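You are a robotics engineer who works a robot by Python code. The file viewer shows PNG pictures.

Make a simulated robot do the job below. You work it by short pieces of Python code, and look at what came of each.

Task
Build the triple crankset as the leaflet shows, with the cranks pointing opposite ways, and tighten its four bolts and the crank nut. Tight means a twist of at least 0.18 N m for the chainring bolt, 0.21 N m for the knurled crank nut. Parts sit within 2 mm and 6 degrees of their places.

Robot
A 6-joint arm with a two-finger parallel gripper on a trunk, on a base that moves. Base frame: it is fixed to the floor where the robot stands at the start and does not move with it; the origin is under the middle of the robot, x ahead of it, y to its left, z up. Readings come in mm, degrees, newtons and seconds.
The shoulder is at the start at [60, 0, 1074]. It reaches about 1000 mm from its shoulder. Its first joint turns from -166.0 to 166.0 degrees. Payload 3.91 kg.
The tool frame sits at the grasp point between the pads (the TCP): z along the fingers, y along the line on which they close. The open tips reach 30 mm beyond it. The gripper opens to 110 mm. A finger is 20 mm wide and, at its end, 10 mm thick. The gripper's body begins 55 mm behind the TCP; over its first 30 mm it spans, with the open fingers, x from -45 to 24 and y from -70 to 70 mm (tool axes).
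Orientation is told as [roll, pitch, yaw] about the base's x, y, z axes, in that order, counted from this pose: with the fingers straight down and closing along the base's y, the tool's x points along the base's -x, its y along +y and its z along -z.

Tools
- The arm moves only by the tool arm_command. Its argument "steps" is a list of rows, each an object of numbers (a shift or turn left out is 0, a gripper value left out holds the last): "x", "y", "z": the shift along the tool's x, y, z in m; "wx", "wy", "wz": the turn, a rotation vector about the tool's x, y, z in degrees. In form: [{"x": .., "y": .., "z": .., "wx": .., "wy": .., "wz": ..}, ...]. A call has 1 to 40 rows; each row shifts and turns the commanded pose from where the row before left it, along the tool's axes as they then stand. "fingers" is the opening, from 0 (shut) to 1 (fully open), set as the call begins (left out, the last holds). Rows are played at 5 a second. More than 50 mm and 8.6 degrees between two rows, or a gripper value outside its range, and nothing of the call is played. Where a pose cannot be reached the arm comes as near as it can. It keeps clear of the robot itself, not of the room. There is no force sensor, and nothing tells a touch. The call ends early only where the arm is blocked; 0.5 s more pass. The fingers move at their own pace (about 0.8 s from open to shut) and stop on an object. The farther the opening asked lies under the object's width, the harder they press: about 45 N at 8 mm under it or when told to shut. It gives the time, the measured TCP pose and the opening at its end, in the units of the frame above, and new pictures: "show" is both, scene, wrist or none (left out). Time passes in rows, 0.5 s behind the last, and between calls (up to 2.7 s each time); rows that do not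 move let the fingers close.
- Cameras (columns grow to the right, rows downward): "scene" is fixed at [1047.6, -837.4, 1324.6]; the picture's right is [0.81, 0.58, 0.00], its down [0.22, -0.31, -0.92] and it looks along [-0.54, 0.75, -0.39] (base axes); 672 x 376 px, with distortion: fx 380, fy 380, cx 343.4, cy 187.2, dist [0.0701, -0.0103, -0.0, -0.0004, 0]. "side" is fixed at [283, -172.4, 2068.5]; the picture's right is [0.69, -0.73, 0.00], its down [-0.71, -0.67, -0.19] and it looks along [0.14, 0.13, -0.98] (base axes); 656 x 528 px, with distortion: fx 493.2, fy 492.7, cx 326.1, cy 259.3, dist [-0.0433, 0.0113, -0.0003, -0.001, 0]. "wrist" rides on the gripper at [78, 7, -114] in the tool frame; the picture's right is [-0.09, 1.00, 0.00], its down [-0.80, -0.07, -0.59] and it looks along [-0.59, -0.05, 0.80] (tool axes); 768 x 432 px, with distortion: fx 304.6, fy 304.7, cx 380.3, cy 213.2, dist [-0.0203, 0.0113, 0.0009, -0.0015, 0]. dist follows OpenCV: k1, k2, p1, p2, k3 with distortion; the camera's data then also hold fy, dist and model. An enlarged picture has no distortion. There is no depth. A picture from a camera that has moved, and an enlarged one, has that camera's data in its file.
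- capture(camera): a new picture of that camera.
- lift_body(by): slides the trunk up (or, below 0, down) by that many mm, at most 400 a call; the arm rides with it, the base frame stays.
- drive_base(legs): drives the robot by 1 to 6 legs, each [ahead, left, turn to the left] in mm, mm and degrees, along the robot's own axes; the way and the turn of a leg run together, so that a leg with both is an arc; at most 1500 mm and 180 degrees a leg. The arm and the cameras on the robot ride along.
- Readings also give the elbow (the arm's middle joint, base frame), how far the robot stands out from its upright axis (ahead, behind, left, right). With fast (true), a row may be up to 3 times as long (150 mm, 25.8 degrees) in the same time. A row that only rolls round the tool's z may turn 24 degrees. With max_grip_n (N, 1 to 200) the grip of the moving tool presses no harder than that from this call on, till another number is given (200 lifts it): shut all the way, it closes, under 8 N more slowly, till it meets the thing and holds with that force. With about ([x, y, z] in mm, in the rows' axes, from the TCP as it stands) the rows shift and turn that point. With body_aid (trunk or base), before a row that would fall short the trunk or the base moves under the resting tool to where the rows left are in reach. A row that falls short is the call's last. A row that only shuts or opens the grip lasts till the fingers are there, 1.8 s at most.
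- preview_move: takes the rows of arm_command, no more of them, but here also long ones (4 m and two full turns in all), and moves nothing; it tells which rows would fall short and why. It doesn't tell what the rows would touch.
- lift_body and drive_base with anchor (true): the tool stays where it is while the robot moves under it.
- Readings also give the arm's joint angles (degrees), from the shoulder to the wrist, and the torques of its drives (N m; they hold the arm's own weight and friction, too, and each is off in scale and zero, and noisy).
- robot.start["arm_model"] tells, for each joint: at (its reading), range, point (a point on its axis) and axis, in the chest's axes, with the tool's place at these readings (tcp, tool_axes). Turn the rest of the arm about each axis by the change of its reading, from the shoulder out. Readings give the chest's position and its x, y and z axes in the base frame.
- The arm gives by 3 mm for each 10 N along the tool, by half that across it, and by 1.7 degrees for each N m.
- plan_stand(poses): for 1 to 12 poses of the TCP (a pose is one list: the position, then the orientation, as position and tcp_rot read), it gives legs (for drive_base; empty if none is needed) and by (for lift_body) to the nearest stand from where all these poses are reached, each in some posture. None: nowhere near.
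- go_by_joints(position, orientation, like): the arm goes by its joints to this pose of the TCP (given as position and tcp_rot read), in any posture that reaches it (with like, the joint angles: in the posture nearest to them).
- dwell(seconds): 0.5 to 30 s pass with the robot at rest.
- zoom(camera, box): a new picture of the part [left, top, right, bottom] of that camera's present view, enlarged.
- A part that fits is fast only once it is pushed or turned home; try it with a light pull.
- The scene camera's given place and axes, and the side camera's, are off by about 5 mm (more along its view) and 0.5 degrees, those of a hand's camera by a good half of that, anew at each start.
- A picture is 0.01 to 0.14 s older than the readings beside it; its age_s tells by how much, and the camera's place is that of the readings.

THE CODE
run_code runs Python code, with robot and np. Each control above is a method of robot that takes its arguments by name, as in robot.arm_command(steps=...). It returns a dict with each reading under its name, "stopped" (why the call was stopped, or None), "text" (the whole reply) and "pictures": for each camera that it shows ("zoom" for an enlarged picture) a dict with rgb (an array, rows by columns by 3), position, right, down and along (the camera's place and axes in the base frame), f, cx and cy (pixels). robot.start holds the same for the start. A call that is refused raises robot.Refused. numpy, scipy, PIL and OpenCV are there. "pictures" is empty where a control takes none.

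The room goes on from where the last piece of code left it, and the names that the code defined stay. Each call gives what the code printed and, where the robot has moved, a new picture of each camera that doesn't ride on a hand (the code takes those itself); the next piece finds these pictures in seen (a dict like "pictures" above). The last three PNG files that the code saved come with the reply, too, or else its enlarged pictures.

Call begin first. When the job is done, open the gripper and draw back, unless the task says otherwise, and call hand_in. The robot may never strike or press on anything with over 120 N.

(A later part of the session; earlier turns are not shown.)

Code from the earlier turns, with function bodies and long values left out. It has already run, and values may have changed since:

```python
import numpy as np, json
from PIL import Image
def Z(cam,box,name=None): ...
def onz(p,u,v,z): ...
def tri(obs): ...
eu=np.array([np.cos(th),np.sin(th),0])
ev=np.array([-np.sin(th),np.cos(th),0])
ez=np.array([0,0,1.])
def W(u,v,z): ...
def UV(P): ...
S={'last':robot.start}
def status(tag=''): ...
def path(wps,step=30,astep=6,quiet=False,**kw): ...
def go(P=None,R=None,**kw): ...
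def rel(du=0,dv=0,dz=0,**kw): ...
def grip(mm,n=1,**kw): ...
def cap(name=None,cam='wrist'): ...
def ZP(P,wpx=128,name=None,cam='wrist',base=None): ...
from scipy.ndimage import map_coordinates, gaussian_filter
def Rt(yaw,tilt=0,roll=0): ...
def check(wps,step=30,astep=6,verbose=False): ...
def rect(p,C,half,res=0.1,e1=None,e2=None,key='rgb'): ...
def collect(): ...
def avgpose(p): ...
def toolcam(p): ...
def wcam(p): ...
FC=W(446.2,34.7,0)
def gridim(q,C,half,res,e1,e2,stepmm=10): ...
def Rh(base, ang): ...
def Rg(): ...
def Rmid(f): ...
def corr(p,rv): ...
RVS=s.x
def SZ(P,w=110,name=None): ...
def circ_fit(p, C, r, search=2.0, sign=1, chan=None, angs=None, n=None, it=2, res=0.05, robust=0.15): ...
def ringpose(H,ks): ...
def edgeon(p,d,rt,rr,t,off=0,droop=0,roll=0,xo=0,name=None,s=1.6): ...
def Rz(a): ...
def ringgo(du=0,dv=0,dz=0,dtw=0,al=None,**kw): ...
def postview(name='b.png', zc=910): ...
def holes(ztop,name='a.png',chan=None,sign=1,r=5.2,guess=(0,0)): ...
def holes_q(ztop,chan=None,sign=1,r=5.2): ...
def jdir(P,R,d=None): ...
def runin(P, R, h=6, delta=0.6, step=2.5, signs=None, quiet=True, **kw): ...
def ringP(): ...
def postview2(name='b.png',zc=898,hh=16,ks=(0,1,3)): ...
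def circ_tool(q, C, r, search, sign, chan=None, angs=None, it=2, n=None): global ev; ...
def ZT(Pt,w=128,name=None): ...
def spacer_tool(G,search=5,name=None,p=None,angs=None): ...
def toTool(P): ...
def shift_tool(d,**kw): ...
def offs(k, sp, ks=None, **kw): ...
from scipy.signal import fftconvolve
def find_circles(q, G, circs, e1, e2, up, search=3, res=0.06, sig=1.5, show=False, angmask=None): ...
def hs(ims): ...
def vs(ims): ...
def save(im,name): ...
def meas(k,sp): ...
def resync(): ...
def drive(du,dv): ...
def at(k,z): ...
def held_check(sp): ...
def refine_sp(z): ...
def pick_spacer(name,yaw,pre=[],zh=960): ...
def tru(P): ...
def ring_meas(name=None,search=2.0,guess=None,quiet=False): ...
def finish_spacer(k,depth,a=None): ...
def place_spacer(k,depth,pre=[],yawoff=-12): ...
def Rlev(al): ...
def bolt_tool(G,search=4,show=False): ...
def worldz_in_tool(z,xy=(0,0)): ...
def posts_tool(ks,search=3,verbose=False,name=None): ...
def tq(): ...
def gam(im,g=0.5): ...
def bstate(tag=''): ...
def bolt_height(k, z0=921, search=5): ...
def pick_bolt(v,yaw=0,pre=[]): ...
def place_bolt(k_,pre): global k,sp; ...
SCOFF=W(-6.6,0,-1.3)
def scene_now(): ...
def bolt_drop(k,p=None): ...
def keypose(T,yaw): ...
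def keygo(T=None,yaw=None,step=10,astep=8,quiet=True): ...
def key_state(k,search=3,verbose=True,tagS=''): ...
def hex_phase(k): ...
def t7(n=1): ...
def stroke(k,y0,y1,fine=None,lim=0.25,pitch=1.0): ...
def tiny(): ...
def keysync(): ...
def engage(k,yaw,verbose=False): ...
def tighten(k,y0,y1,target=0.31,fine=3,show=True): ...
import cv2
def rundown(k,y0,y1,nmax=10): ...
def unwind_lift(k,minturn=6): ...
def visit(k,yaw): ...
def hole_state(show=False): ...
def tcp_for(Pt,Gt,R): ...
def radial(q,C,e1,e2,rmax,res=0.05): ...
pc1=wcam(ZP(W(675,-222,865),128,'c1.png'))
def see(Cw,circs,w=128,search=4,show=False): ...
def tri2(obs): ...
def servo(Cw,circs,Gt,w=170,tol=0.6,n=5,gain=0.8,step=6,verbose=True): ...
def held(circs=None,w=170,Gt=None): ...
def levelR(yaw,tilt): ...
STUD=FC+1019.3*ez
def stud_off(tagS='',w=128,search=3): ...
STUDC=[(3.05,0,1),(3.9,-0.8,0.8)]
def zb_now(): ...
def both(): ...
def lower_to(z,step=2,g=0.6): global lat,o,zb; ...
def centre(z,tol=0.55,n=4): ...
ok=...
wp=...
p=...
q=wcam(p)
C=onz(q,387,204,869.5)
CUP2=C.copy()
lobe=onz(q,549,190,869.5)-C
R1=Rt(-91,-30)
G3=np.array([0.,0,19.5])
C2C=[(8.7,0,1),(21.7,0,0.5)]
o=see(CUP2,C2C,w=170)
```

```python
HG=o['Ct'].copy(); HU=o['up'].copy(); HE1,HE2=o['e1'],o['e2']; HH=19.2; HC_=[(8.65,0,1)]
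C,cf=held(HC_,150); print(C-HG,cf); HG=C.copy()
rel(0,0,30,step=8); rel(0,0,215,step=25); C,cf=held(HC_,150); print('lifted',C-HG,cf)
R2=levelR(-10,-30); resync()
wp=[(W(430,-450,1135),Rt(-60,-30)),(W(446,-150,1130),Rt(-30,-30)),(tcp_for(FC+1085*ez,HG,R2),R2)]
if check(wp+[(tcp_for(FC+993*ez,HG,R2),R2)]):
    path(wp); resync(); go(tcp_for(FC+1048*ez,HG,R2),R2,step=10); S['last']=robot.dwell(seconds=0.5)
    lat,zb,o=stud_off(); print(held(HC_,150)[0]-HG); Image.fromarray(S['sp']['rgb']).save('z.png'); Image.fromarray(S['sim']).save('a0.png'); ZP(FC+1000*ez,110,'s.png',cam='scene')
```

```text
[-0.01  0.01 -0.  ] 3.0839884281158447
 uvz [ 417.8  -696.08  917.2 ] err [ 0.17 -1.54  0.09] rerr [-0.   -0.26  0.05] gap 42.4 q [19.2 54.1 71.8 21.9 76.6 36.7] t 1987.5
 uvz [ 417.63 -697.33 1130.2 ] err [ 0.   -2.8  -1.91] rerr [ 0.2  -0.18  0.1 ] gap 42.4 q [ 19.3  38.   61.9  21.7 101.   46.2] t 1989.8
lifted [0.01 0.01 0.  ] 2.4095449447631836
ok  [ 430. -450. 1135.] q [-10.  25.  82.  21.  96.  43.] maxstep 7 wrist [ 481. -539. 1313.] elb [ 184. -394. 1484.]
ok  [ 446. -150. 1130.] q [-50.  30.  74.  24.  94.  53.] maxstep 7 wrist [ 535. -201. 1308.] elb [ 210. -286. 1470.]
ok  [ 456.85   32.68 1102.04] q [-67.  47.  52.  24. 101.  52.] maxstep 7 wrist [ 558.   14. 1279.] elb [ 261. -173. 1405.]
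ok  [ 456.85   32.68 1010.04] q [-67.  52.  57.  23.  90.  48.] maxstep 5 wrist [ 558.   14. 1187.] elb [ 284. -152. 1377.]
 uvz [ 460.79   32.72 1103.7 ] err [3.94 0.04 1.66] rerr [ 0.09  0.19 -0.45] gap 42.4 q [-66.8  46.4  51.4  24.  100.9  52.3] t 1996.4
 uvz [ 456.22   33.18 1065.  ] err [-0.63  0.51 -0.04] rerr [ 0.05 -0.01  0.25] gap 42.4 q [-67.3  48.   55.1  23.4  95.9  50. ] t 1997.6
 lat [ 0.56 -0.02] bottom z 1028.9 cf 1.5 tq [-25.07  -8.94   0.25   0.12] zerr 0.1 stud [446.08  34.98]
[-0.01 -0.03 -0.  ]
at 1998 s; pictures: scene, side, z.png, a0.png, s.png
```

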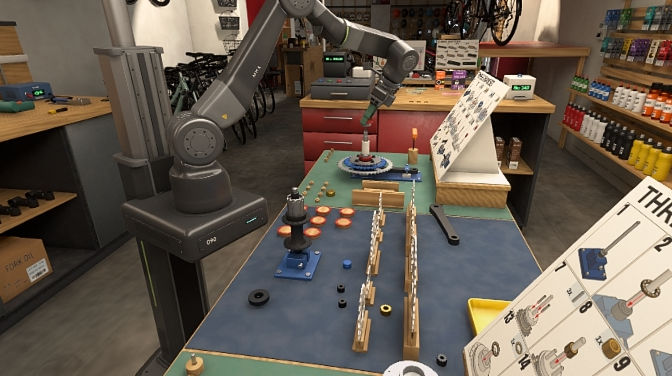

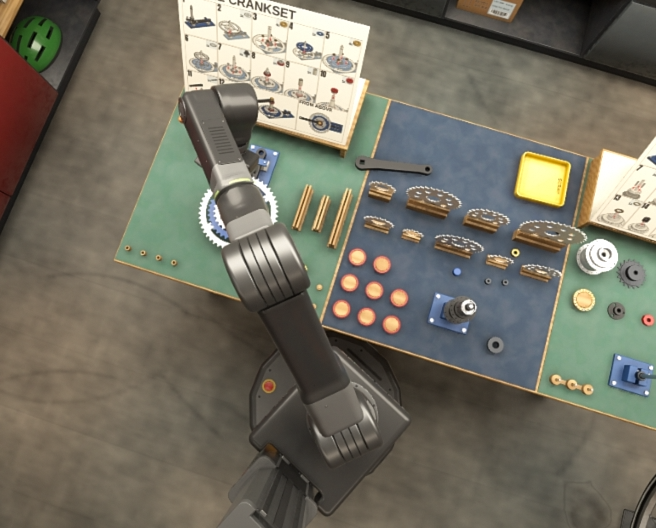

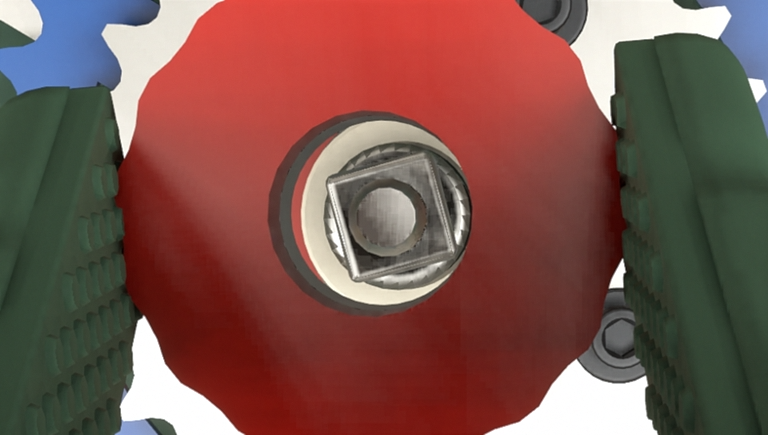

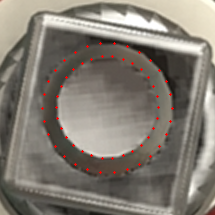

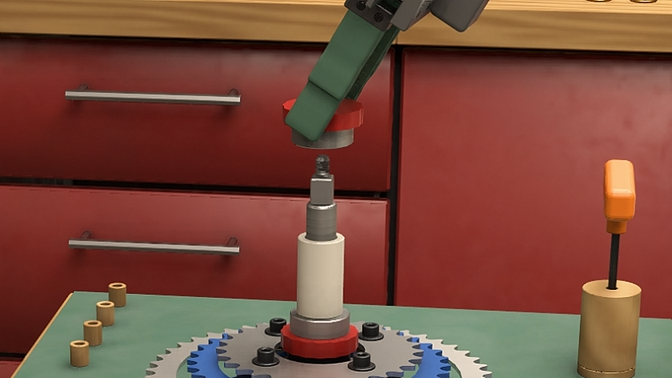

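```python
ok=lower_to(1011,5,0.9); centre(1011)
if ok: ok=lower_to(1003.5,1.5)
if ok: ok=lower_to(995,2)
if ok: ok=lower_to(988.5,1.5)
if ok: ok=lower_to(977,3,0.4)
print(ok)
if ok:
    z,e0=zb_now()
    for i in range(7):
        rel(0,0,-1.6,quiet=True); S['last']=robot.dwell(seconds=0.5); z,e=zb_now(); print(round(z,1),round(e-e0,1),tq())
        if e-e0>3.2: break
held(HC_,150); Image.fromarray(S['hq']['rgb']).save('a2.png'); ZP(FC+975*ez,70,'s.png',cam='scene')
```

```text
lat [ 0.55 -0.51] bottom z 1010.5 cf 2.2 tq [-25.06  -8.8    0.2    0.14] zerr -0.4 stud [445.9   34.48]
   in grip [ 0.01 -0.05  0.  ]
 lat [-0.35 -0.43] bottom z 1010.0 cf 2.2 tq [-24.85  -8.8    0.3    0.08] zerr -1.4 stud [445.22  34.76]
   in grip [-0.   -0.02 -0.  ]
 lat [-0.58  0.8 ] bottom z 1003.2 cf 2.2 tq [-25.55  -8.28   0.16   0.08] zerr -1.7 stud [445.89  33.99]
   in grip [-0. -0. -0.]
 lat [0.13 0.45] bottom z 996.3 cf 2.0 tq [-25.4   -8.31   0.15   0.1 ] zerr -0.4 stud [444.9   34.91]
   in grip [-0.01  0.   -0.  ]
 lat [-0.46  0.15] bottom z 988.8 cf 2.1 tq [-25.    -8.39   0.03   0.09] zerr -0.2 stud [445.01  35.47]
   in grip [-0.    0.01 -0.  ]
 lat [-0.41 -0.14] bottom z 976.5 cf 2.2 tq [-25.65  -9.32  -0.27   0.13] zerr -0.7 stud [445.74  34.82]
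   in grip [-0.03  0.02 -0.02]
True
974.7 -0.2 [-25.92  -8.01   0.24   0.12]
974.1 0.8 [-22.77  -7.71  -0.35   0.09]
974.0 2.3 [-21.59  -6.62  -0.36   0.09]
974.0 3.9 [-18.39  -5.63  -0.69   0.07]
at 2008 s; pictures: scene, side, a2.png, s.png
```

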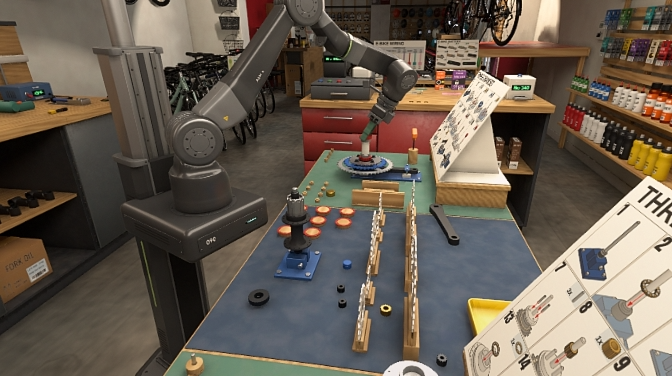

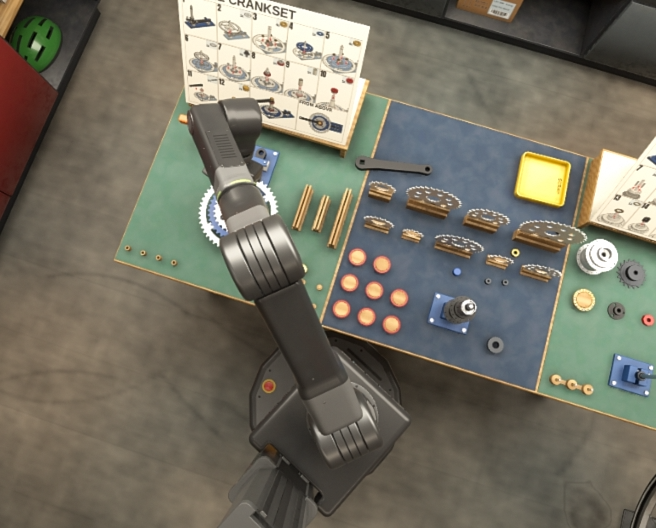

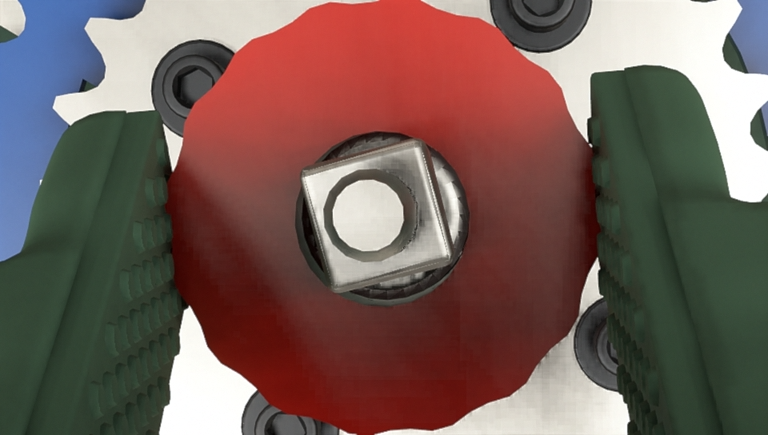

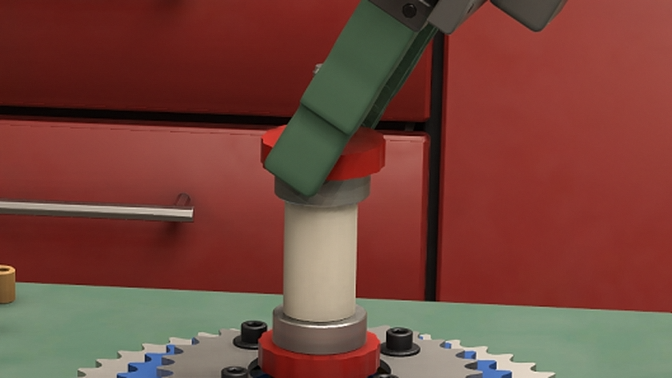

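```python
rel(0,0,3.2,step=2,quiet=True); grip(49); grip(76); shift_tool([0,0,-25]); S['last']=robot.dwell(seconds=0.5)
o=see(STUD,STUDC,w=110); print(UV(o['C']),o['cf']); SQP=wcam(S['sp']); SQC=o['C']*[1,1,0]+1007.6*ez
im=gridim(SQP,SQC,12,0.04,eu,-ev,2); Image.fromarray(im).save('sq.png')
shift_tool([0,0,-35]); rel(0,0,50); resync(); go(W(450,-150,1160),Rt(-20,0))
ZP(FC+960*ez,100,'s.png',cam='scene'); Z('scene',[410,70,610,182],'l.png')
```

```text
gap 49.5
gap 76.3
 uvz [ 469.57   30.85 1030.4 ] err [ 0.21  0.19 -1.44] rerr [-0.1   0.12  0.15] gap 76.3 q [-66.3  51.3  54.7  23.   93.7  48.1] t 2011.3
[ 445.01   34.57 1019.3 ] 2.0639841556549072
 uvz [ 486.4    27.47 1061.7 ] err [-0.22 -0.03 -0.42] rerr [-0.01  0.11 -0.  ] gap 76.3 q [-65.1  51.1  49.9  22.8  98.7  49. ] t 2012.6
 uvz [ 484.78   30.28 1111.4 ] err [-1.84  2.77 -0.72] rerr [-0.12  0.02  0.35] gap 76.3 q [-65.2  48.6  46.2  23.3 104.4  51.6] t 2013.5
 uvz [ 452.21 -150.29 1162.7 ] err [ 2.21 -0.29  2.7 ] rerr [ 0.06 -0.13  0.1 ] gap 76.3 q [-61.2  20.2  82.4  -0.1  77.2  55.7] t 2015.3
at 2015 s; pictures: scene, side, sq.png, s.png, l.png
```

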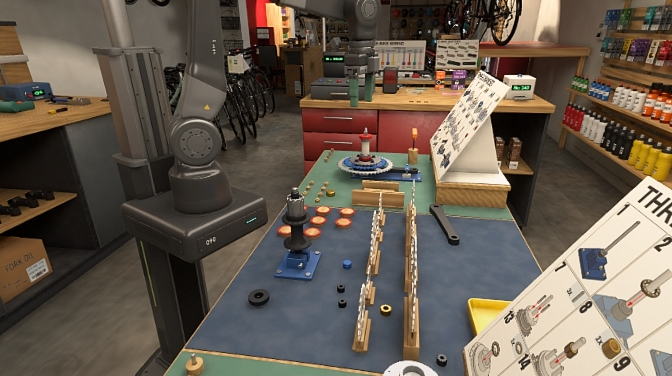

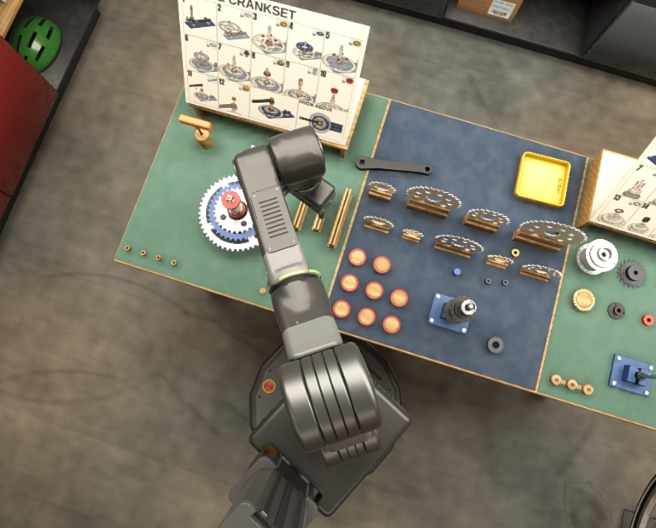

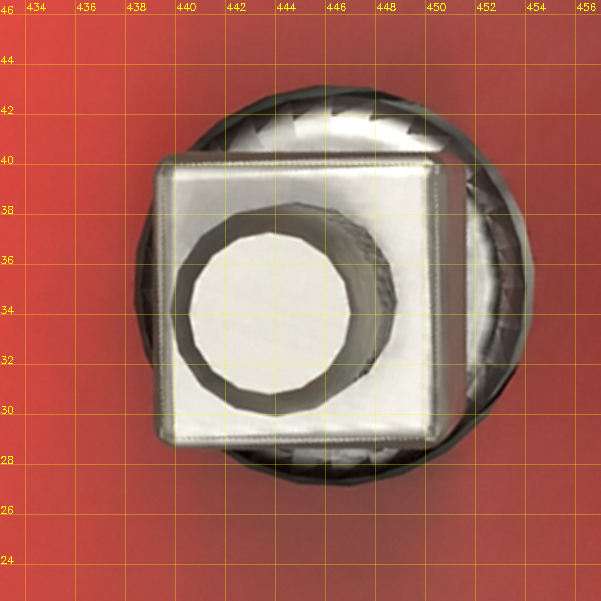

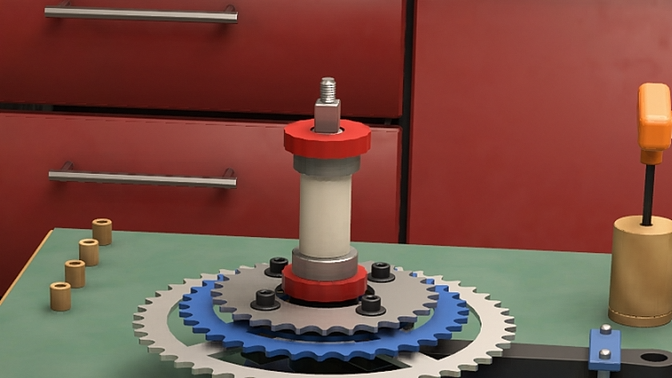

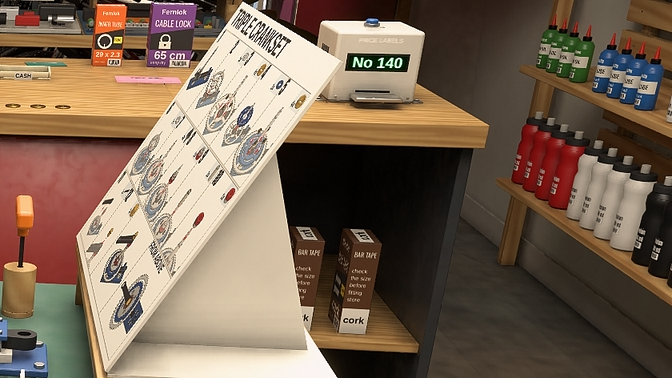

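```python
pl=Z('scene',[410,70,610,182]); ps=corr(seen['side'],RVS)
A,ra=tri([(pl,106,372),(ps,345,146)]); B,rb=tri([(pl,342,60),(ps,369,27)]); print(UV(A),ra,UV(B),rb)
CH=W(676.4,-221.2,864.3); cd=W(np.cos(np.radians(-79)),np.sin(np.radians(-79)),0)
def segd(P,A,B): t=np.clip((P-A)@(B-A)/((B-A)@(B-A)),0,1); return np.linalg.norm(P-A-t*(B-A))
for tl in (0,-10):
    R1=Rt(-79,tl); Gc=np.array([52.,0,19]) 
    Gp=CH+cd*55; P=tcp_for(Gp,[0,0,19],R1)
    check([(P+200*ez,R1),(P+80*ez,R1),(P,R1)])
    for dz in (0,80,160,240):
        Wc=P+dz*ez-R1@ez*205; print(tl,dz,'wrist-card',round(segd(Wc,A,B)),'wrist+left-card',round(segd(Wc+ev*70,A,B)),'cam-card',round(segd(P+dz*ez+R1@np.array([100,30,-125]),A,B)),round(segd(P+dz*ez+R1@np.array([100,-20,-125]),A,B)))
tiny()
```

```text
[ 675.83 -170.33  924.18] [2.85, 2.85] [ 824.74 -165.92 1184.81] [2.85, 2.85]
ok  [ 686.89 -275.19 1083.3 ] q [-39.  48.  51.  -0.  81.  92.] maxstep 8 wrist [ 687. -275. 1288.] elb [ 334. -291. 1396.]
ok  [ 686.89 -275.19  963.3 ] q [-39.  55.  58.  -0.  66.  92.] maxstep 7 wrist [ 687. -275. 1168.] elb [ 371. -282. 1359.]
ok  [ 686.89 -275.19  883.3 ] q [-39.  62.  60.  -0.  58.  92.] maxstep 4 wrist [ 687. -275. 1088.] elb [ 400. -276. 1320.]
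0 0 wrist-card 129 wrist+left-card 81 cam-card 23 67
0 80 wrist-card 155 wrist+left-card 118 cam-card 63 106
0 160 wrist-card 186 wrist+left-card 156 cam-card 103 146
0 240 wrist-card 227 wrist+left-card 203 cam-card 142 185
ok  [ 687.52 -278.43 1083.01] q [-35.  49.  49.  10.  83.  87.] maxstep 8 wrist [ 694. -313. 1285.] elb [ 340. -308. 1394.]
ok  [ 687.52 -278.43  963.01] q [-35.  56.  56.  11.  69.  85.] maxstep 5 wrist [ 694. -313. 1165.] elb [ 377. -302. 1356.]
ok  [ 687.52 -278.43  883.01] q [-35.  62.  57.  11.  61.  83.] maxstep 4 wrist [ 694. -313. 1085.] elb [ 406. -297. 1318.]
-10 0 wrist-card 159 wrist+left-card 99 cam-card 39 78
-10 80 wrist-card 179 wrist+left-card 128 cam-card 72 115
-10 160 wrist-card 205 wrist+left-card 163 cam-card 110 153
-10 240 wrist-card 242 wrist+left-card 206 cam-card 149 192
at 2015 s; pictures: a.png
```

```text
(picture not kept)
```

```python
R1=Rt(-79,-15); Gp=CH+cd*58; Gp[2]=883.4
P=Gp-cd*(-0)+ (R1@np.array([0,0,-22.]))*[1,1,0]
print(UV(P))
for dz in (0,80):
    Wc=P+dz*ez-R1@ez*205; print(dz,'wrist-card',round(segd(Wc,A,B)),'wrist+left-card',round(segd(Wc+ev*70,A,B)),'cam-card',round(segd(P+dz*ez+R1@np.array([100,30,-125]),A,B)))
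print([UV(P+R1@np.array(c_)).round(0) for c_ in ([24,60,-55],[24,-60,-55],[-45,60,-55],[-45,-60,-55])])
PG=P.copy(); grip(44)
wp=[(W(520,-290,1150),Rt(-60,-10)),(PG+230*ez,R1),(PG+85*ez,R1)]
if check(wp+[(PG,R1)]):
    path(wp); resync(); cap('w.png'); pa=wcam(ZP(CH,110,'z.png')); ZP(CH+60*ez,150,'s.png',cam='scene')
```

```text
[ 688.55 -283.72  883.4 ]
0 wrist-card 177 wrist+left-card 114 cam-card 53
80 wrist-card 195 wrist+left-card 139 cam-card 81
[array([ 746., -263.,  943.]), array([ 628., -286.,  943.]), array([ 758., -329.,  925.]), array([ 641., -352.,  925.])]
gap 44.0
ok  [ 520. -290. 1150.] q [-37.  26.  76.  10.  82.  70.] maxstep 5 wrist [ 538. -321. 1352.] elb [ 191. -328. 1483.]
ok  [ 688.55 -283.72 1113.4 ] q [-33.  48.  45.  15.  88.  86.] maxstep 12 wrist [ 699. -336. 1311.] elb [ 338. -319. 1398.]
ok  [ 688.55 -283.72  968.4 ] q [-33.  56.  54.  16.  71.  81.] maxstep 6 wrist [ 699. -336. 1166.] elb [ 379. -314. 1355.]
ok  [ 688.55 -283.72  883.4 ] q [-33.  63.  56.  17.  63.  79.] maxstep 4 wrist [ 699. -336. 1081.] elb [ 410. -310. 1315.]
 uvz [ 688.53 -286.08  969.7 ] err [-0.02 -2.36  1.3 ] rerr [-0.24 -0.34  0.22] gap 44.0 q [-32.7  55.5  55.   15.7  70.9  80.7] t 2020.6
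at 2021 s; pictures: scene, side, w.png, z.png, s.png
```

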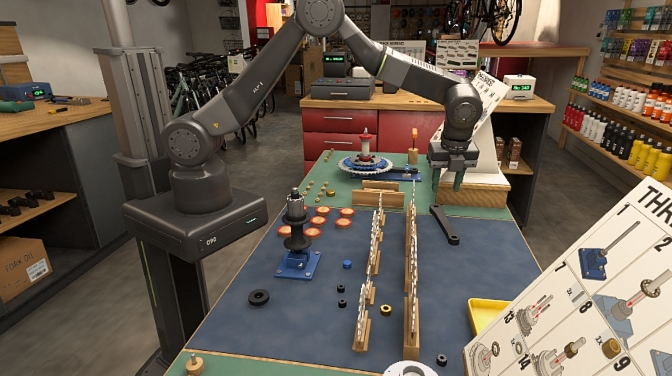

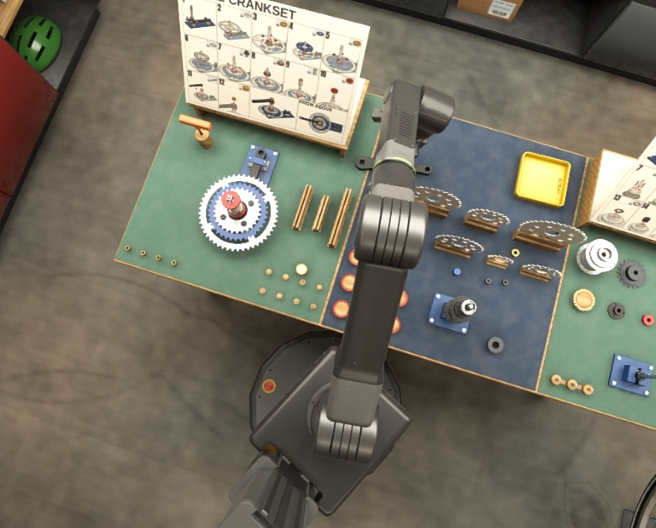

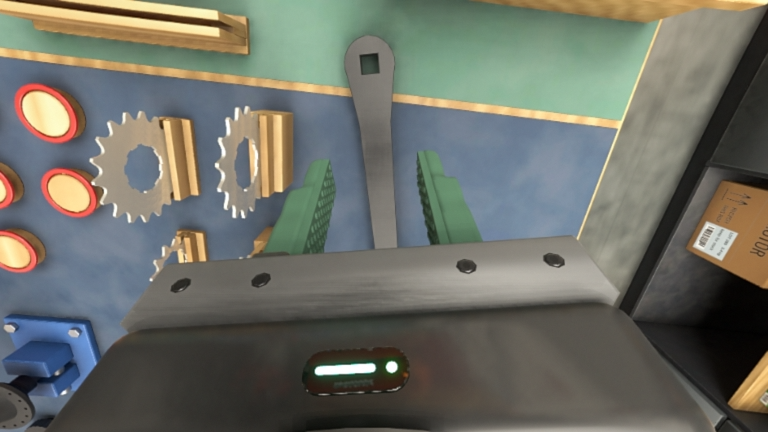

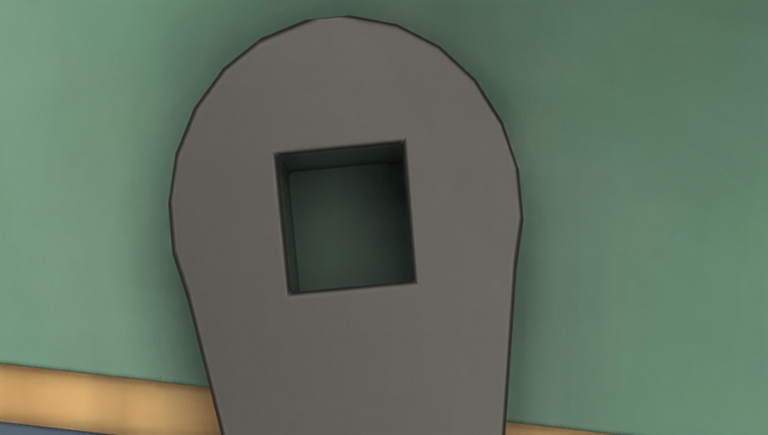

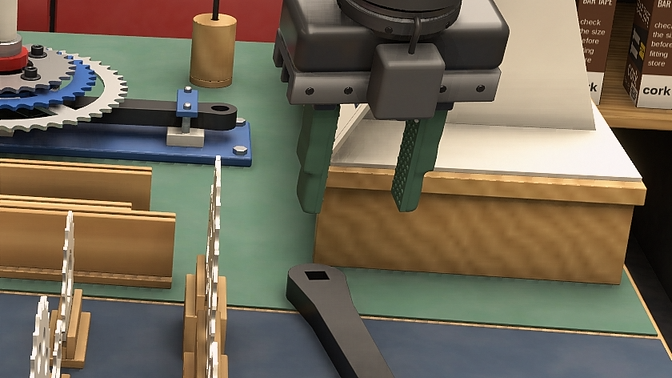

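```python
c1=[(352,143),(428,215),(367,291),(291,220)]; c2=[(406,139),(417,283),(288,296),(273,152)]
T=[tri([(pc1,*a),(pa,*b)]) for a,b in zip(c1,c2)]
for t in T: print(UV(t[0]),t[1])
def sq_fit(q,C,e1,e2,half=6.3,search=2.5,angs=np.arange(-4,4.01,0.25),res=0.05,sides=(0,1,2,3),show=False):
    # edge match of a square (half side) on the picture rectified at C's level; returns centre, angle
    n=int((half+1.2)/res); m=int(search/res); im=rect(q,C,(n+m)*res,res,e1,e2); f=np.sqrt(im.astype(np.float32)).mean(2)
    gx=gaussian_filter(f,2,order=(0,1)); gy=gaussian_filter(f,2,order=(1,0)); mag=np.hypot(gx,gy)+0.01
    a=np.arange(-n,n+1)*res; XX,YY=np.meshgrid(a,a); best=None; scs=[]
    Fx=np.abs(gx)**2/mag**1.3; Fy=np.abs(gy)**2/mag**1.3
    for an in angs:
        c_,s_=np.cos(np.radians(an)),np.sin(np.radians(an)); x=XX*c_+YY*s_; y=-XX*s_+YY*c_
        g=lambda d,o:np.exp(-0.5*(d/(res*1.2))**2)*(np.abs(o)<half-0.8)
        Tx=g(x-half,y)*(0 in sides)+g(x+half,y)*(2 in sides); Ty=g(y-half,x)*(1 in sides)+g(y+half,x)*(3 in sides)
        sc=fftconvolve(Fx,Tx[::-1,::-1],mode='valid')+fftconvolve(Fy,Ty[::-1,::-1],mode='valid'); j,i=np.unravel_index(sc.argmax(),sc.shape); scs.append(sc.max())
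        if best is None or sc.max()>best[0]: best=(sc.max(),an,i,j,sc.shape[0])
    s,an,i,j,N=best; c=(N-1)/2; Cc=C+(i-c)*res*e1+(j-c)*res*e2
    im=rect(q,Cc,half+4,res,e1,e2).copy(); cc=im.shape[0]//2; c_,s_=np.cos(np.radians(an)),np.sin(np.radians(an))
    for t in np.linspace(-half,half,7):
        for x,y in((t,half),(t,-half),(half,t),(-half,t)): cv2.circle(im,(int(round(cc+(x*c_-y*s_)/res)),int(round(cc+(x*s_+y*c_)/res))),1,(255,0,0),-1)
    S['sqim']=im; return Cc,float(an),float(s)
CHn=np.mean([t[0] for t in T],0); cn=np.cross(ez,cd)
for hf in (6.0,6.1,6.2,6.3,6.4,6.5,6.6,6.7): r=sq_fit(pa,CHn,cd,cn,half=hf); print(hf,UV(r[0]),r[1:])
sq_fit(pa,CHn,cd,cn,half=6.6); Image.fromarray(S['sqim']).save('sq.png')
```

```text
[ 681.13 -212.54  864.09] [0.09, 0.09]
[ 683.67 -225.41  864.09] [0.04, 0.04]
[ 670.7  -228.02  864.16] [0.02, 0.02]
[ 668.04 -215.08  864.06] [0.02, 0.02]
6.0 [ 676.58 -220.69  864.1 ] (0.25, 941.061201555344)
6.1 [ 676.4  -220.57  864.1 ] (0.25, 859.6855572878676)
6.2 [ 676.33 -220.48  864.1 ] (0.25, 886.6429000833052)
6.3 [ 676.14 -220.01  864.1 ] (0.25, 945.895153541418)
6.4 [ 675.74 -220.29  864.1 ] (0.25, 1138.5200650392148)
6.5 [ 675.79 -220.28  864.1 ] (0.25, 1562.0471498869515)
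6.6 [ 675.84 -220.27  864.1 ] (0.25, 1622.0430167799616)
6.7 [ 675.87 -220.21  864.1 ] (0.25, 1319.4073938971328)
at 2021 s; pictures: sq.png
```

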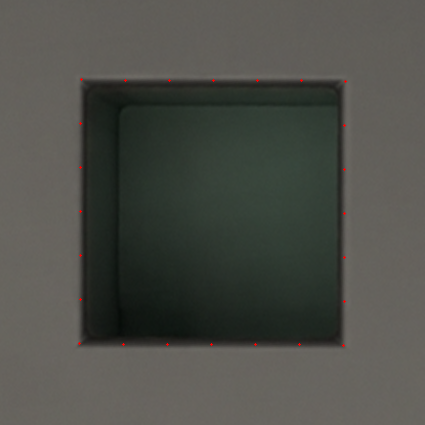

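```python
CH=W(675.84,-220.27,864.1); ang=-78.75; cd=W(np.cos(np.radians(ang)),np.sin(np.radians(ang)),0); cn=np.cross(ez,cd)
R1=Rt(ang,-15); Gp=CH+cd*58; Gp[2]=883.6; PG=Gp+(R1@np.array([0,0,-22.]))*[1,1,0]; GH=R1.T@(CH-PG); print(GH)
def see_sq(Cw,dirw,half=6.57,w=110,search=2.5,**kw):
    b=cap(); P,R=avgpose(b); G=R.T@(Cw-P); p=ZT(G,w); q=toolcam(p); S['sp']=p
    e1=R.T@dirw; e2=R.T@np.cross(ez,dirw); Ct,an,s=sq_fit(q,G,e1,e2,half=half,search=search,**kw)
    return dict(Ct=Ct,C=P+R@Ct,an=an,s=s,P=P,R=R,q=q,e1=e1,e2=e2,up=R.T@ez)
go(PG+25*ez,R1,step=15,quiet=True)
for i in range(6):
    o=see_sq(CH,cd); d=o['R']@(o['Ct']-GH); print('off',UV(d),o['an'],round(o['s']),tq())
    if np.linalg.norm(d)<0.7: break
    go(S['P']+d*(0.8 if np.linalg.norm(d)<5 else 0.95),step=6,quiet=True)
ZP(CH+60*ez,150,'s.png',cam='scene')
grip(0,2,max_grip_n=200); status(); o=see_sq(CH,cd); print(o['Ct'],UV(o['C']),o['an'],tq()); cap('w.png'); Image.fromarray(S['sp']['rgb']).save('z.png')
```

```text
[56.48 -0.   35.32]
off [ -1.99  -0.33 -26.66] 0.0 1609 [-28.06  -7.7   -0.18   0.17]
off [-0.26  1.27 -0.6 ] 0.0 1701 [-27.87  -7.89  -0.01   0.07]
off [ 0.6  -0.09  0.2 ] 0.0 1686 [-28.14  -7.35  -0.16   0.1 ]
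gap 22.7
 uvz [ 688.11 -282.64  884.7 ] err [ 1.94 -0.6   1.91] rerr [ 0.37  0.17 -0.12] gap 22.7 q [-32.8  62.4  56.5  17.1  63.2  78.1] t 2025.0
[55.91  0.1  35.24] [ 675.88 -220.47  864.1 ] 0.0 [-28.09  -7.43  -0.26   0.14]
at 2025 s; pictures: scene, side, s.png, w.png, z.png
```

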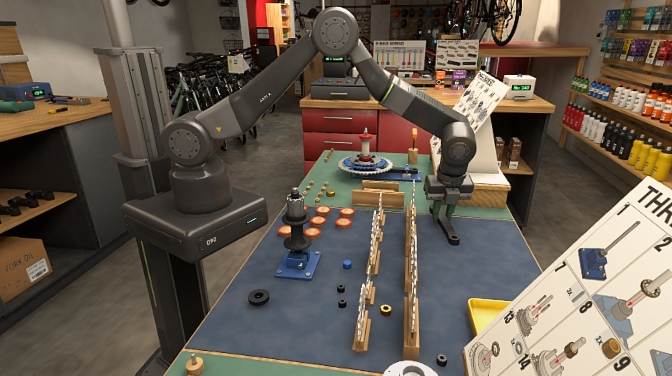

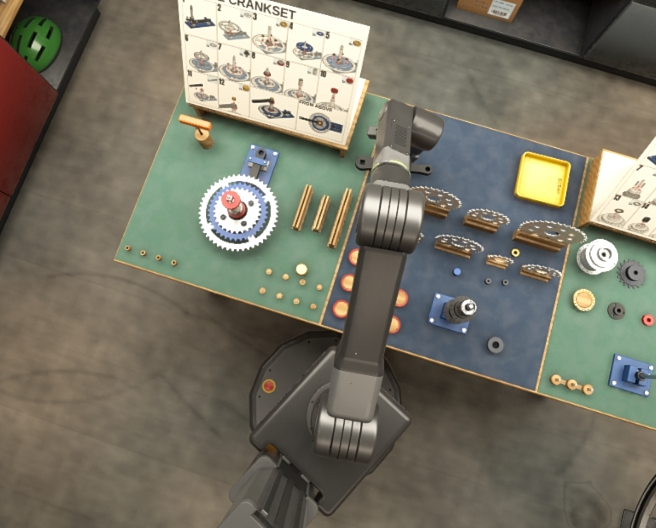

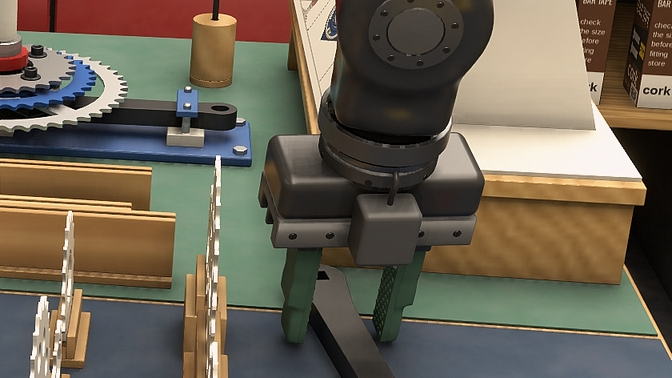

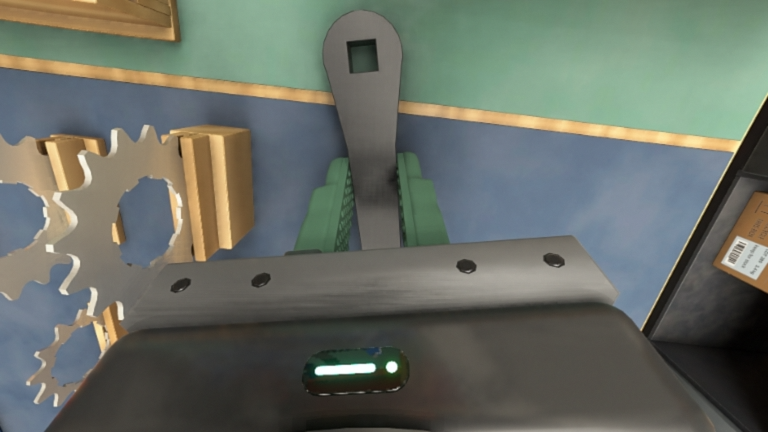

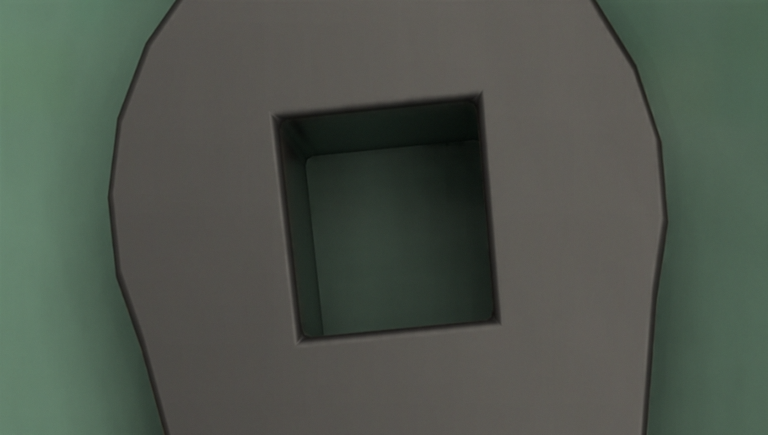

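```python
HG=o['Ct'].copy(); HU=o['up'].copy(); HE1,HE2=o['e1'].copy(),o['e2'].copy(); HH=14.0
def held_sq():
    p=ZT(HG,110); q=toolcam(p); S['hq']=q; C,an,s=sq_fit(q,HG,HE1,HE2,half=6.57,search=2,angs=np.arange(-2,2.01,0.25)); return C,an,s
REFQ=S['sp']['rgb'].copy(); REFW=cap()['rgb'].copy(); sc0=ZP(CH+cd*85,70,cam='scene')
rel(0,0,20,step=4); C,an,s=held_sq(); print(C-HG,an,s,tq()); sc1=ZP(CH+cd*85+10*ez,70,'s.png',cam='scene')
Image.fromarray(S['hq']['rgb']).save('z.png')
```

```text
uvz [ 688.79 -283.98  903.6 ] err [ 2.62 -1.94  0.81] rerr [ 0.37  0.17 -0.12] gap 22.7 q [-32.7  60.8  56.2  16.9  65.1  78.7] t 2026.3
[ 0.    0.05 -0.  ] 0.0 1668.7985088620062 [-28.53  -8.56  -0.02   0.12]
at 2026 s; pictures: scene, side, s.png, z.png
```

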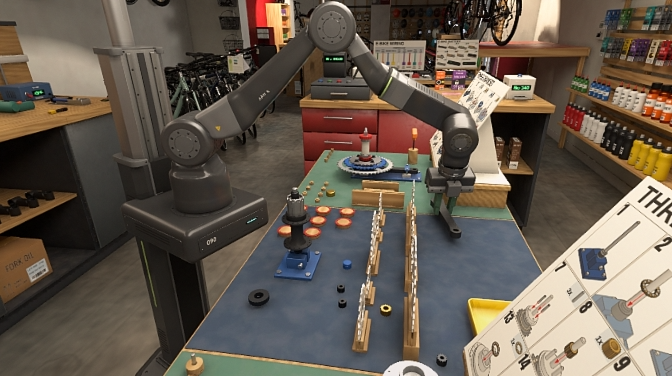

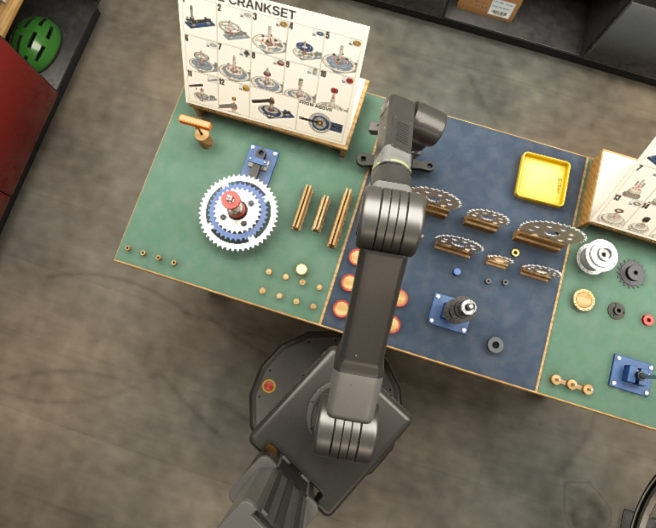

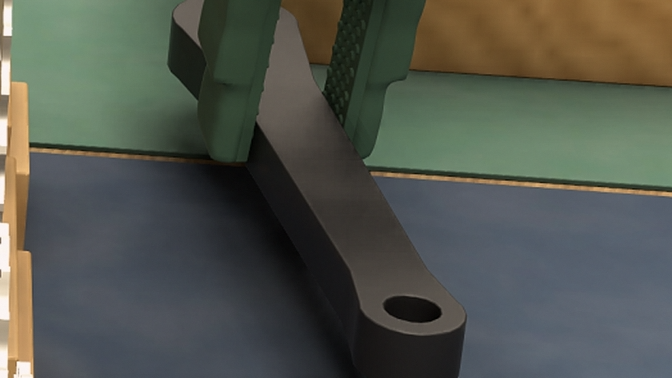

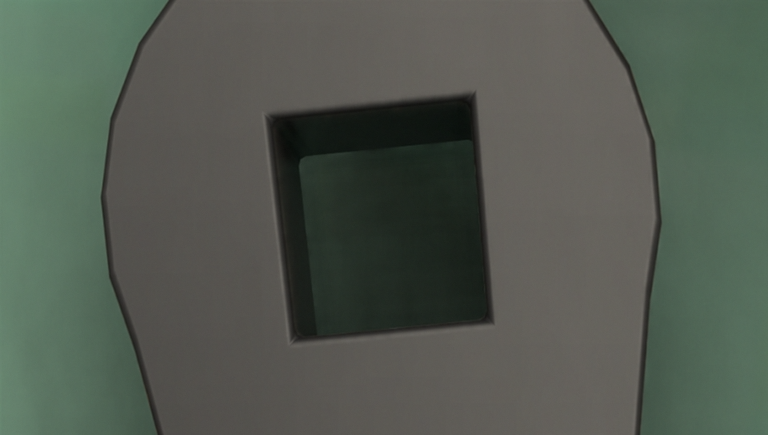

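```python
for hf in (5.4,5.5,5.85,5.9): r=sq_fit(SQP,SQC,eu,ev,half=hf); print(hf,UV(r[0]),r[1:])
def crankR(a):
    d=W(np.cos(np.radians(a)),np.sin(np.radians(a)),0); return np.array([d,np.cross(ez,d),ez]).T@np.array([HE1,HE2,HU])
R2=crankR(180.2); resync(); Pm=W(450,-170,1140)
wp=[(S['P']+60*ez+W(0,-15,0),None),(S['P']+235*ez+W(0,-15,0),None),(Pm,crankR(-60)),(Pm,crankR(20)),(Pm,crankR(100)),(Pm,R2),(tcp_for(FC+1085*ez,HG,R2),R2)]
okk=check(wp+[(tcp_for(FC+1007*ez,HG,R2),R2)])
if okk:
    path(wp,step=25,astep=6); print(held_sq()[0]-HG); resync(); go(tcp_for(FC+1043*ez,HG,R2),R2,step=10); S['last']=robot.dwell(seconds=0.5)
    lat,zb,o=stud_off(w=110); Image.fromarray(S['sp']['rgb']).save('z.png'); Image.fromarray(S['sim']).save('a0.png'); ZP(FC+1000*ez-eu*60,140,'s.png',cam='scene')
```

```text
5.4 [ 444.71   34.72 1007.6 ] (1.5, 1360.3459494599101)
5.5 [ 444.71   34.72 1007.6 ] (1.0, 1391.562524121197)
5.85 [ 445.81   34.67 1007.6 ] (0.25, 1414.1157138611793)
5.9 [ 445.76   34.62 1007.6 ] (-0.25, 1395.8421558331906)
ok  [ 688.99 -298.27  963.57] q [-31.  56.  55.  16.  71.  79.] maxstep 3 wrist [ 700. -351. 1161.] elb [ 384. -322. 1355.]
ok  [ 688.99 -298.27 1138.57] q [-32.  47.  43.  15.  91.  85.] maxstep 7 wrist [ 700. -351. 1336.] elb [ 335. -327. 1404.]
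ok  [ 450. -170. 1140.] q [-52.  21.  84.  16.  77.  83.] maxstep 11 wrist [ 477. -217. 1338.] elb [ 153. -309. 1493.]
ok  [ 450. -170. 1140.] q [-58.  27.  78.   3.  90.  12.] maxstep 8 wrist [ 501. -151. 1338.] elb [ 183. -277. 1480.]
ok  [ 450. -170. 1140.] q [-66.  23.  87. -14.  79. -56.] maxstep 8 wrist [ 441. -117. 1338.] elb [ 149. -280. 1490.]
ok  [ 450. -170. 1140.] q [ -64.   14.   97.  -11.   57. -137.] maxstep 11 wrist [ 396. -170. 1338.] elb [ 104. -320. 1503.]
ok  [ 382.97   34.72 1104.25] q [ -88.   28.   86.  -16.   60. -110.] maxstep 8 wrist [ 329.   35. 1302.] elb [ 129. -218. 1478.]
ok  [ 382.97   34.72 1026.25] q [ -88.   34.   92.  -18.   48. -106.] maxstep 6 wrist [ 329.   35. 1224.] elb [ 148. -181. 1459.]
 uvz [ 382.23   37.5  1105.1 ] err [-0.75  2.78  0.85] rerr [-0.25  0.09 -0.1 ] gap 22.7 q [ -88.    27.8   85.9  -15.6   60.1 -110.3] t 2041.7
[ 0.19 -0.    0.05]
 uvz [ 383.32   34.28 1062.1 ] err [ 0.35 -0.44 -0.15] rerr [-0.25  0.09 -0.1 ] gap 22.7 q [ -87.7   30.8   89.5  -16.8   53.6 -108.4] t 2043.2
 lat [-0.14 -0.01] bottom z 1028.0 cf 2.2 tq [-18.7   -8.53  -0.22   0.11] zerr -0.9 stud [446.43  33.83]
at 2044 s; pictures: scene, side, z.png, a0.png, s.png
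```

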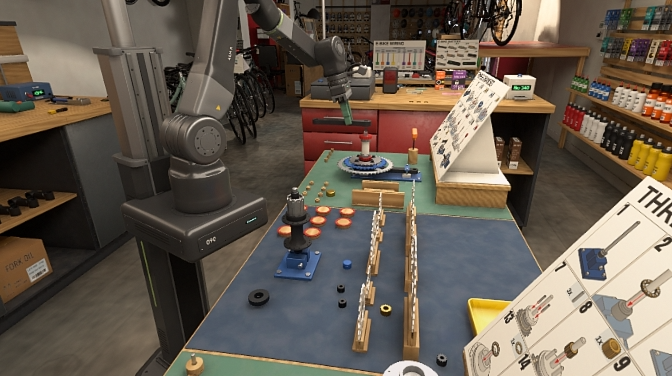

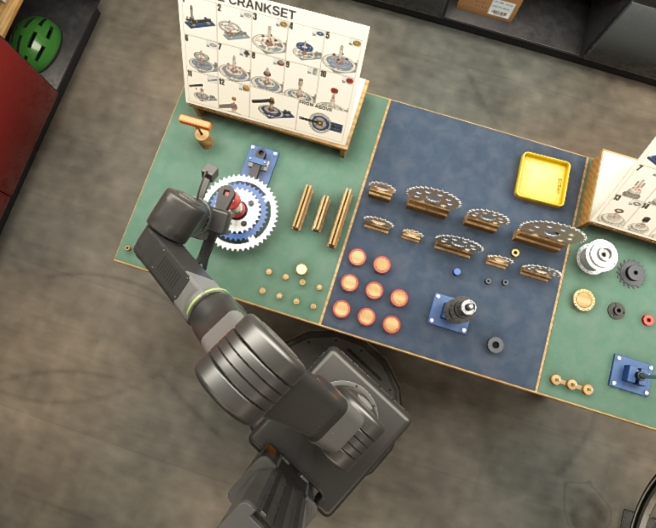

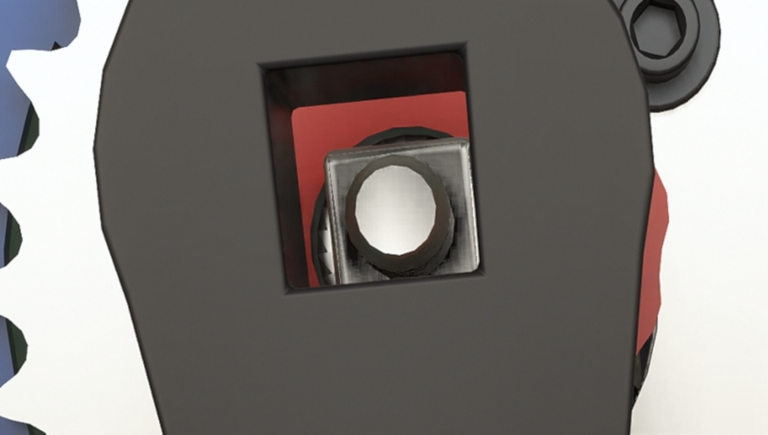

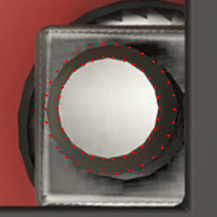

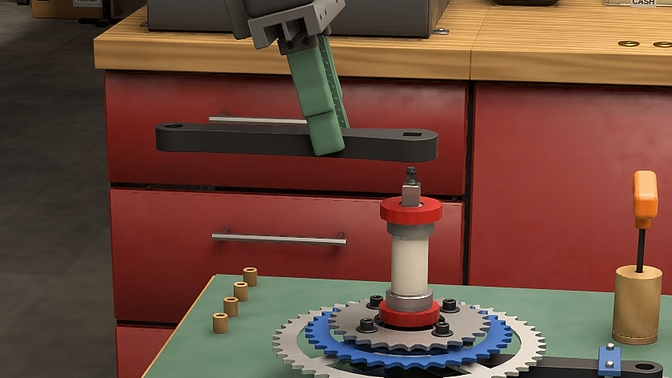

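```python
p=ZT(HG,110); q=toolcam(p); qr=dict(q); 
for hf in (6.45,6.5,6.55,6.6,6.65,6.7): r=sq_fit(q,HG,HE1,HE2,half=hf,search=1,angs=np.arange(-1,1.01,0.25)); print(hf,r[0]-HG,r[1:])
w=cap()['rgb']; Image.fromarray(np.hstack([REFW[:260,270:480],w[:260,270:480]])).resize((1260,780),Image.BICUBIC).save('cmp.png')
ps_=ZP(FC+1035*ez-eu*85,100,cam='scene'); P,R=avgpose(cap()); Hc=P+R@HG
im=gridim(ps_,Hc-eu*85-ev*12+SCOFF-7*ez,(110,20),0.2,eu,-ez,5); Image.fromarray(im).save('lev.png'); print(UV(Hc), UV(R@HU), UV(R@HE1))
```

```text
6.45 [ 0.14 -0.15  0.04] (-0.25, 1584.1303373476676)
6.5 [ 0.14 -0.2   0.04] (-0.25, 1487.469086793024)
6.55 [-0.05  0.   -0.01] (-0.25, 1502.6985015981986)
6.6 [0. 0. 0.] (-0.25, 1490.1484612434824)
6.65 [ 0.05 -0.    0.01] (-0.25, 1407.9118090299971)
6.7 [ 0.05 -0.45  0.01] (-0.25, 1349.3331356574545)
[ 446.58   33.87 1042.03] [0. 0. 1.] [-1. -0.  0.]
at 2044 s; pictures: cmp.png, lev.png
```

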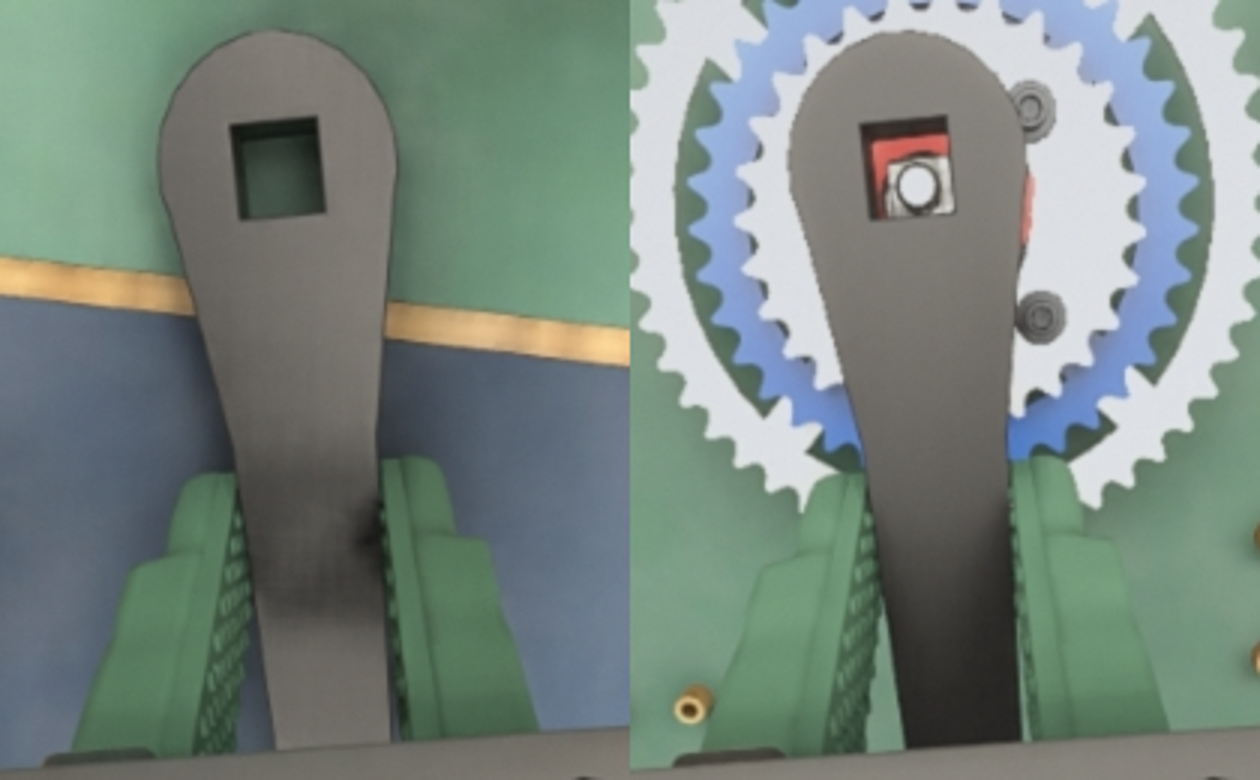

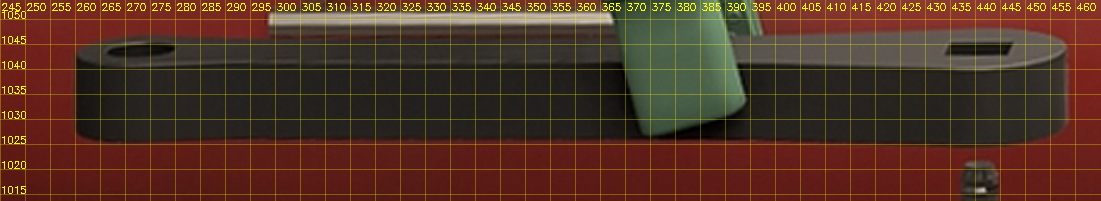

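```python
def lower_to(z,step=2,g=0.6):
    global lat,zb,o
    go(S['P']+lat*g-ez*(zb-z),step=step,quiet=True); lat,zb,o=stud_off(w=110)
    C,an,s=held_sq(); print('   in grip',C-HG,an); return zb-z<2.0 and np.linalg.norm(C-HG)<0.6
ok=lower_to(1021.5,3,0.8); centre(1021.5,tol=1.0)
ok=lower_to(1010,2,0.7); centre(1009.6,tol=0.4,n=6)
Image.fromarray(S['hq']['rgb']).save('a1.png')
if np.linalg.norm(lat)<0.7: ok=lower_to(1005.2,1.2,0.5)
print(ok); Image.fromarray(S['hq']['rgb']).save('a2.png'); ZP(FC+1005*ez-eu*20,70,'s.png',cam='scene')
```

```text
lat [-0.22 -0.24] bottom z 1020.9 cf 2.0 tq [-18.84  -8.08  -0.32   0.12] zerr -1.6 stud [446.75  34.65]
   in grip [ 0.19 -0.    0.05] 0.0
 lat [ 0.78 -0.22] bottom z 1010.9 cf 2.2 tq [-19.04  -7.98  -0.33   0.16] zerr -0.6 stud [446.43  34.84]
   in grip [-0.05  0.   -0.01] 0.0
 lat [ 0.21 -0.33] bottom z 1009.5 cf 2.1 tq [-18.83  -7.95  -0.33   0.15] zerr -0.8 stud [447.32  35.27]
   in grip [-0.05  0.   -0.01] 0.0
 lat [0.16 0.4 ] bottom z 1005.3 cf 2.1 tq [-19.19  -7.97  -0.1    0.08] zerr -0.7 stud [447.    34.28]
   in grip [0. 0. 0.] 0.0
True
at 2048 s; pictures: scene, side, a1.png, a2.png, s.png
```

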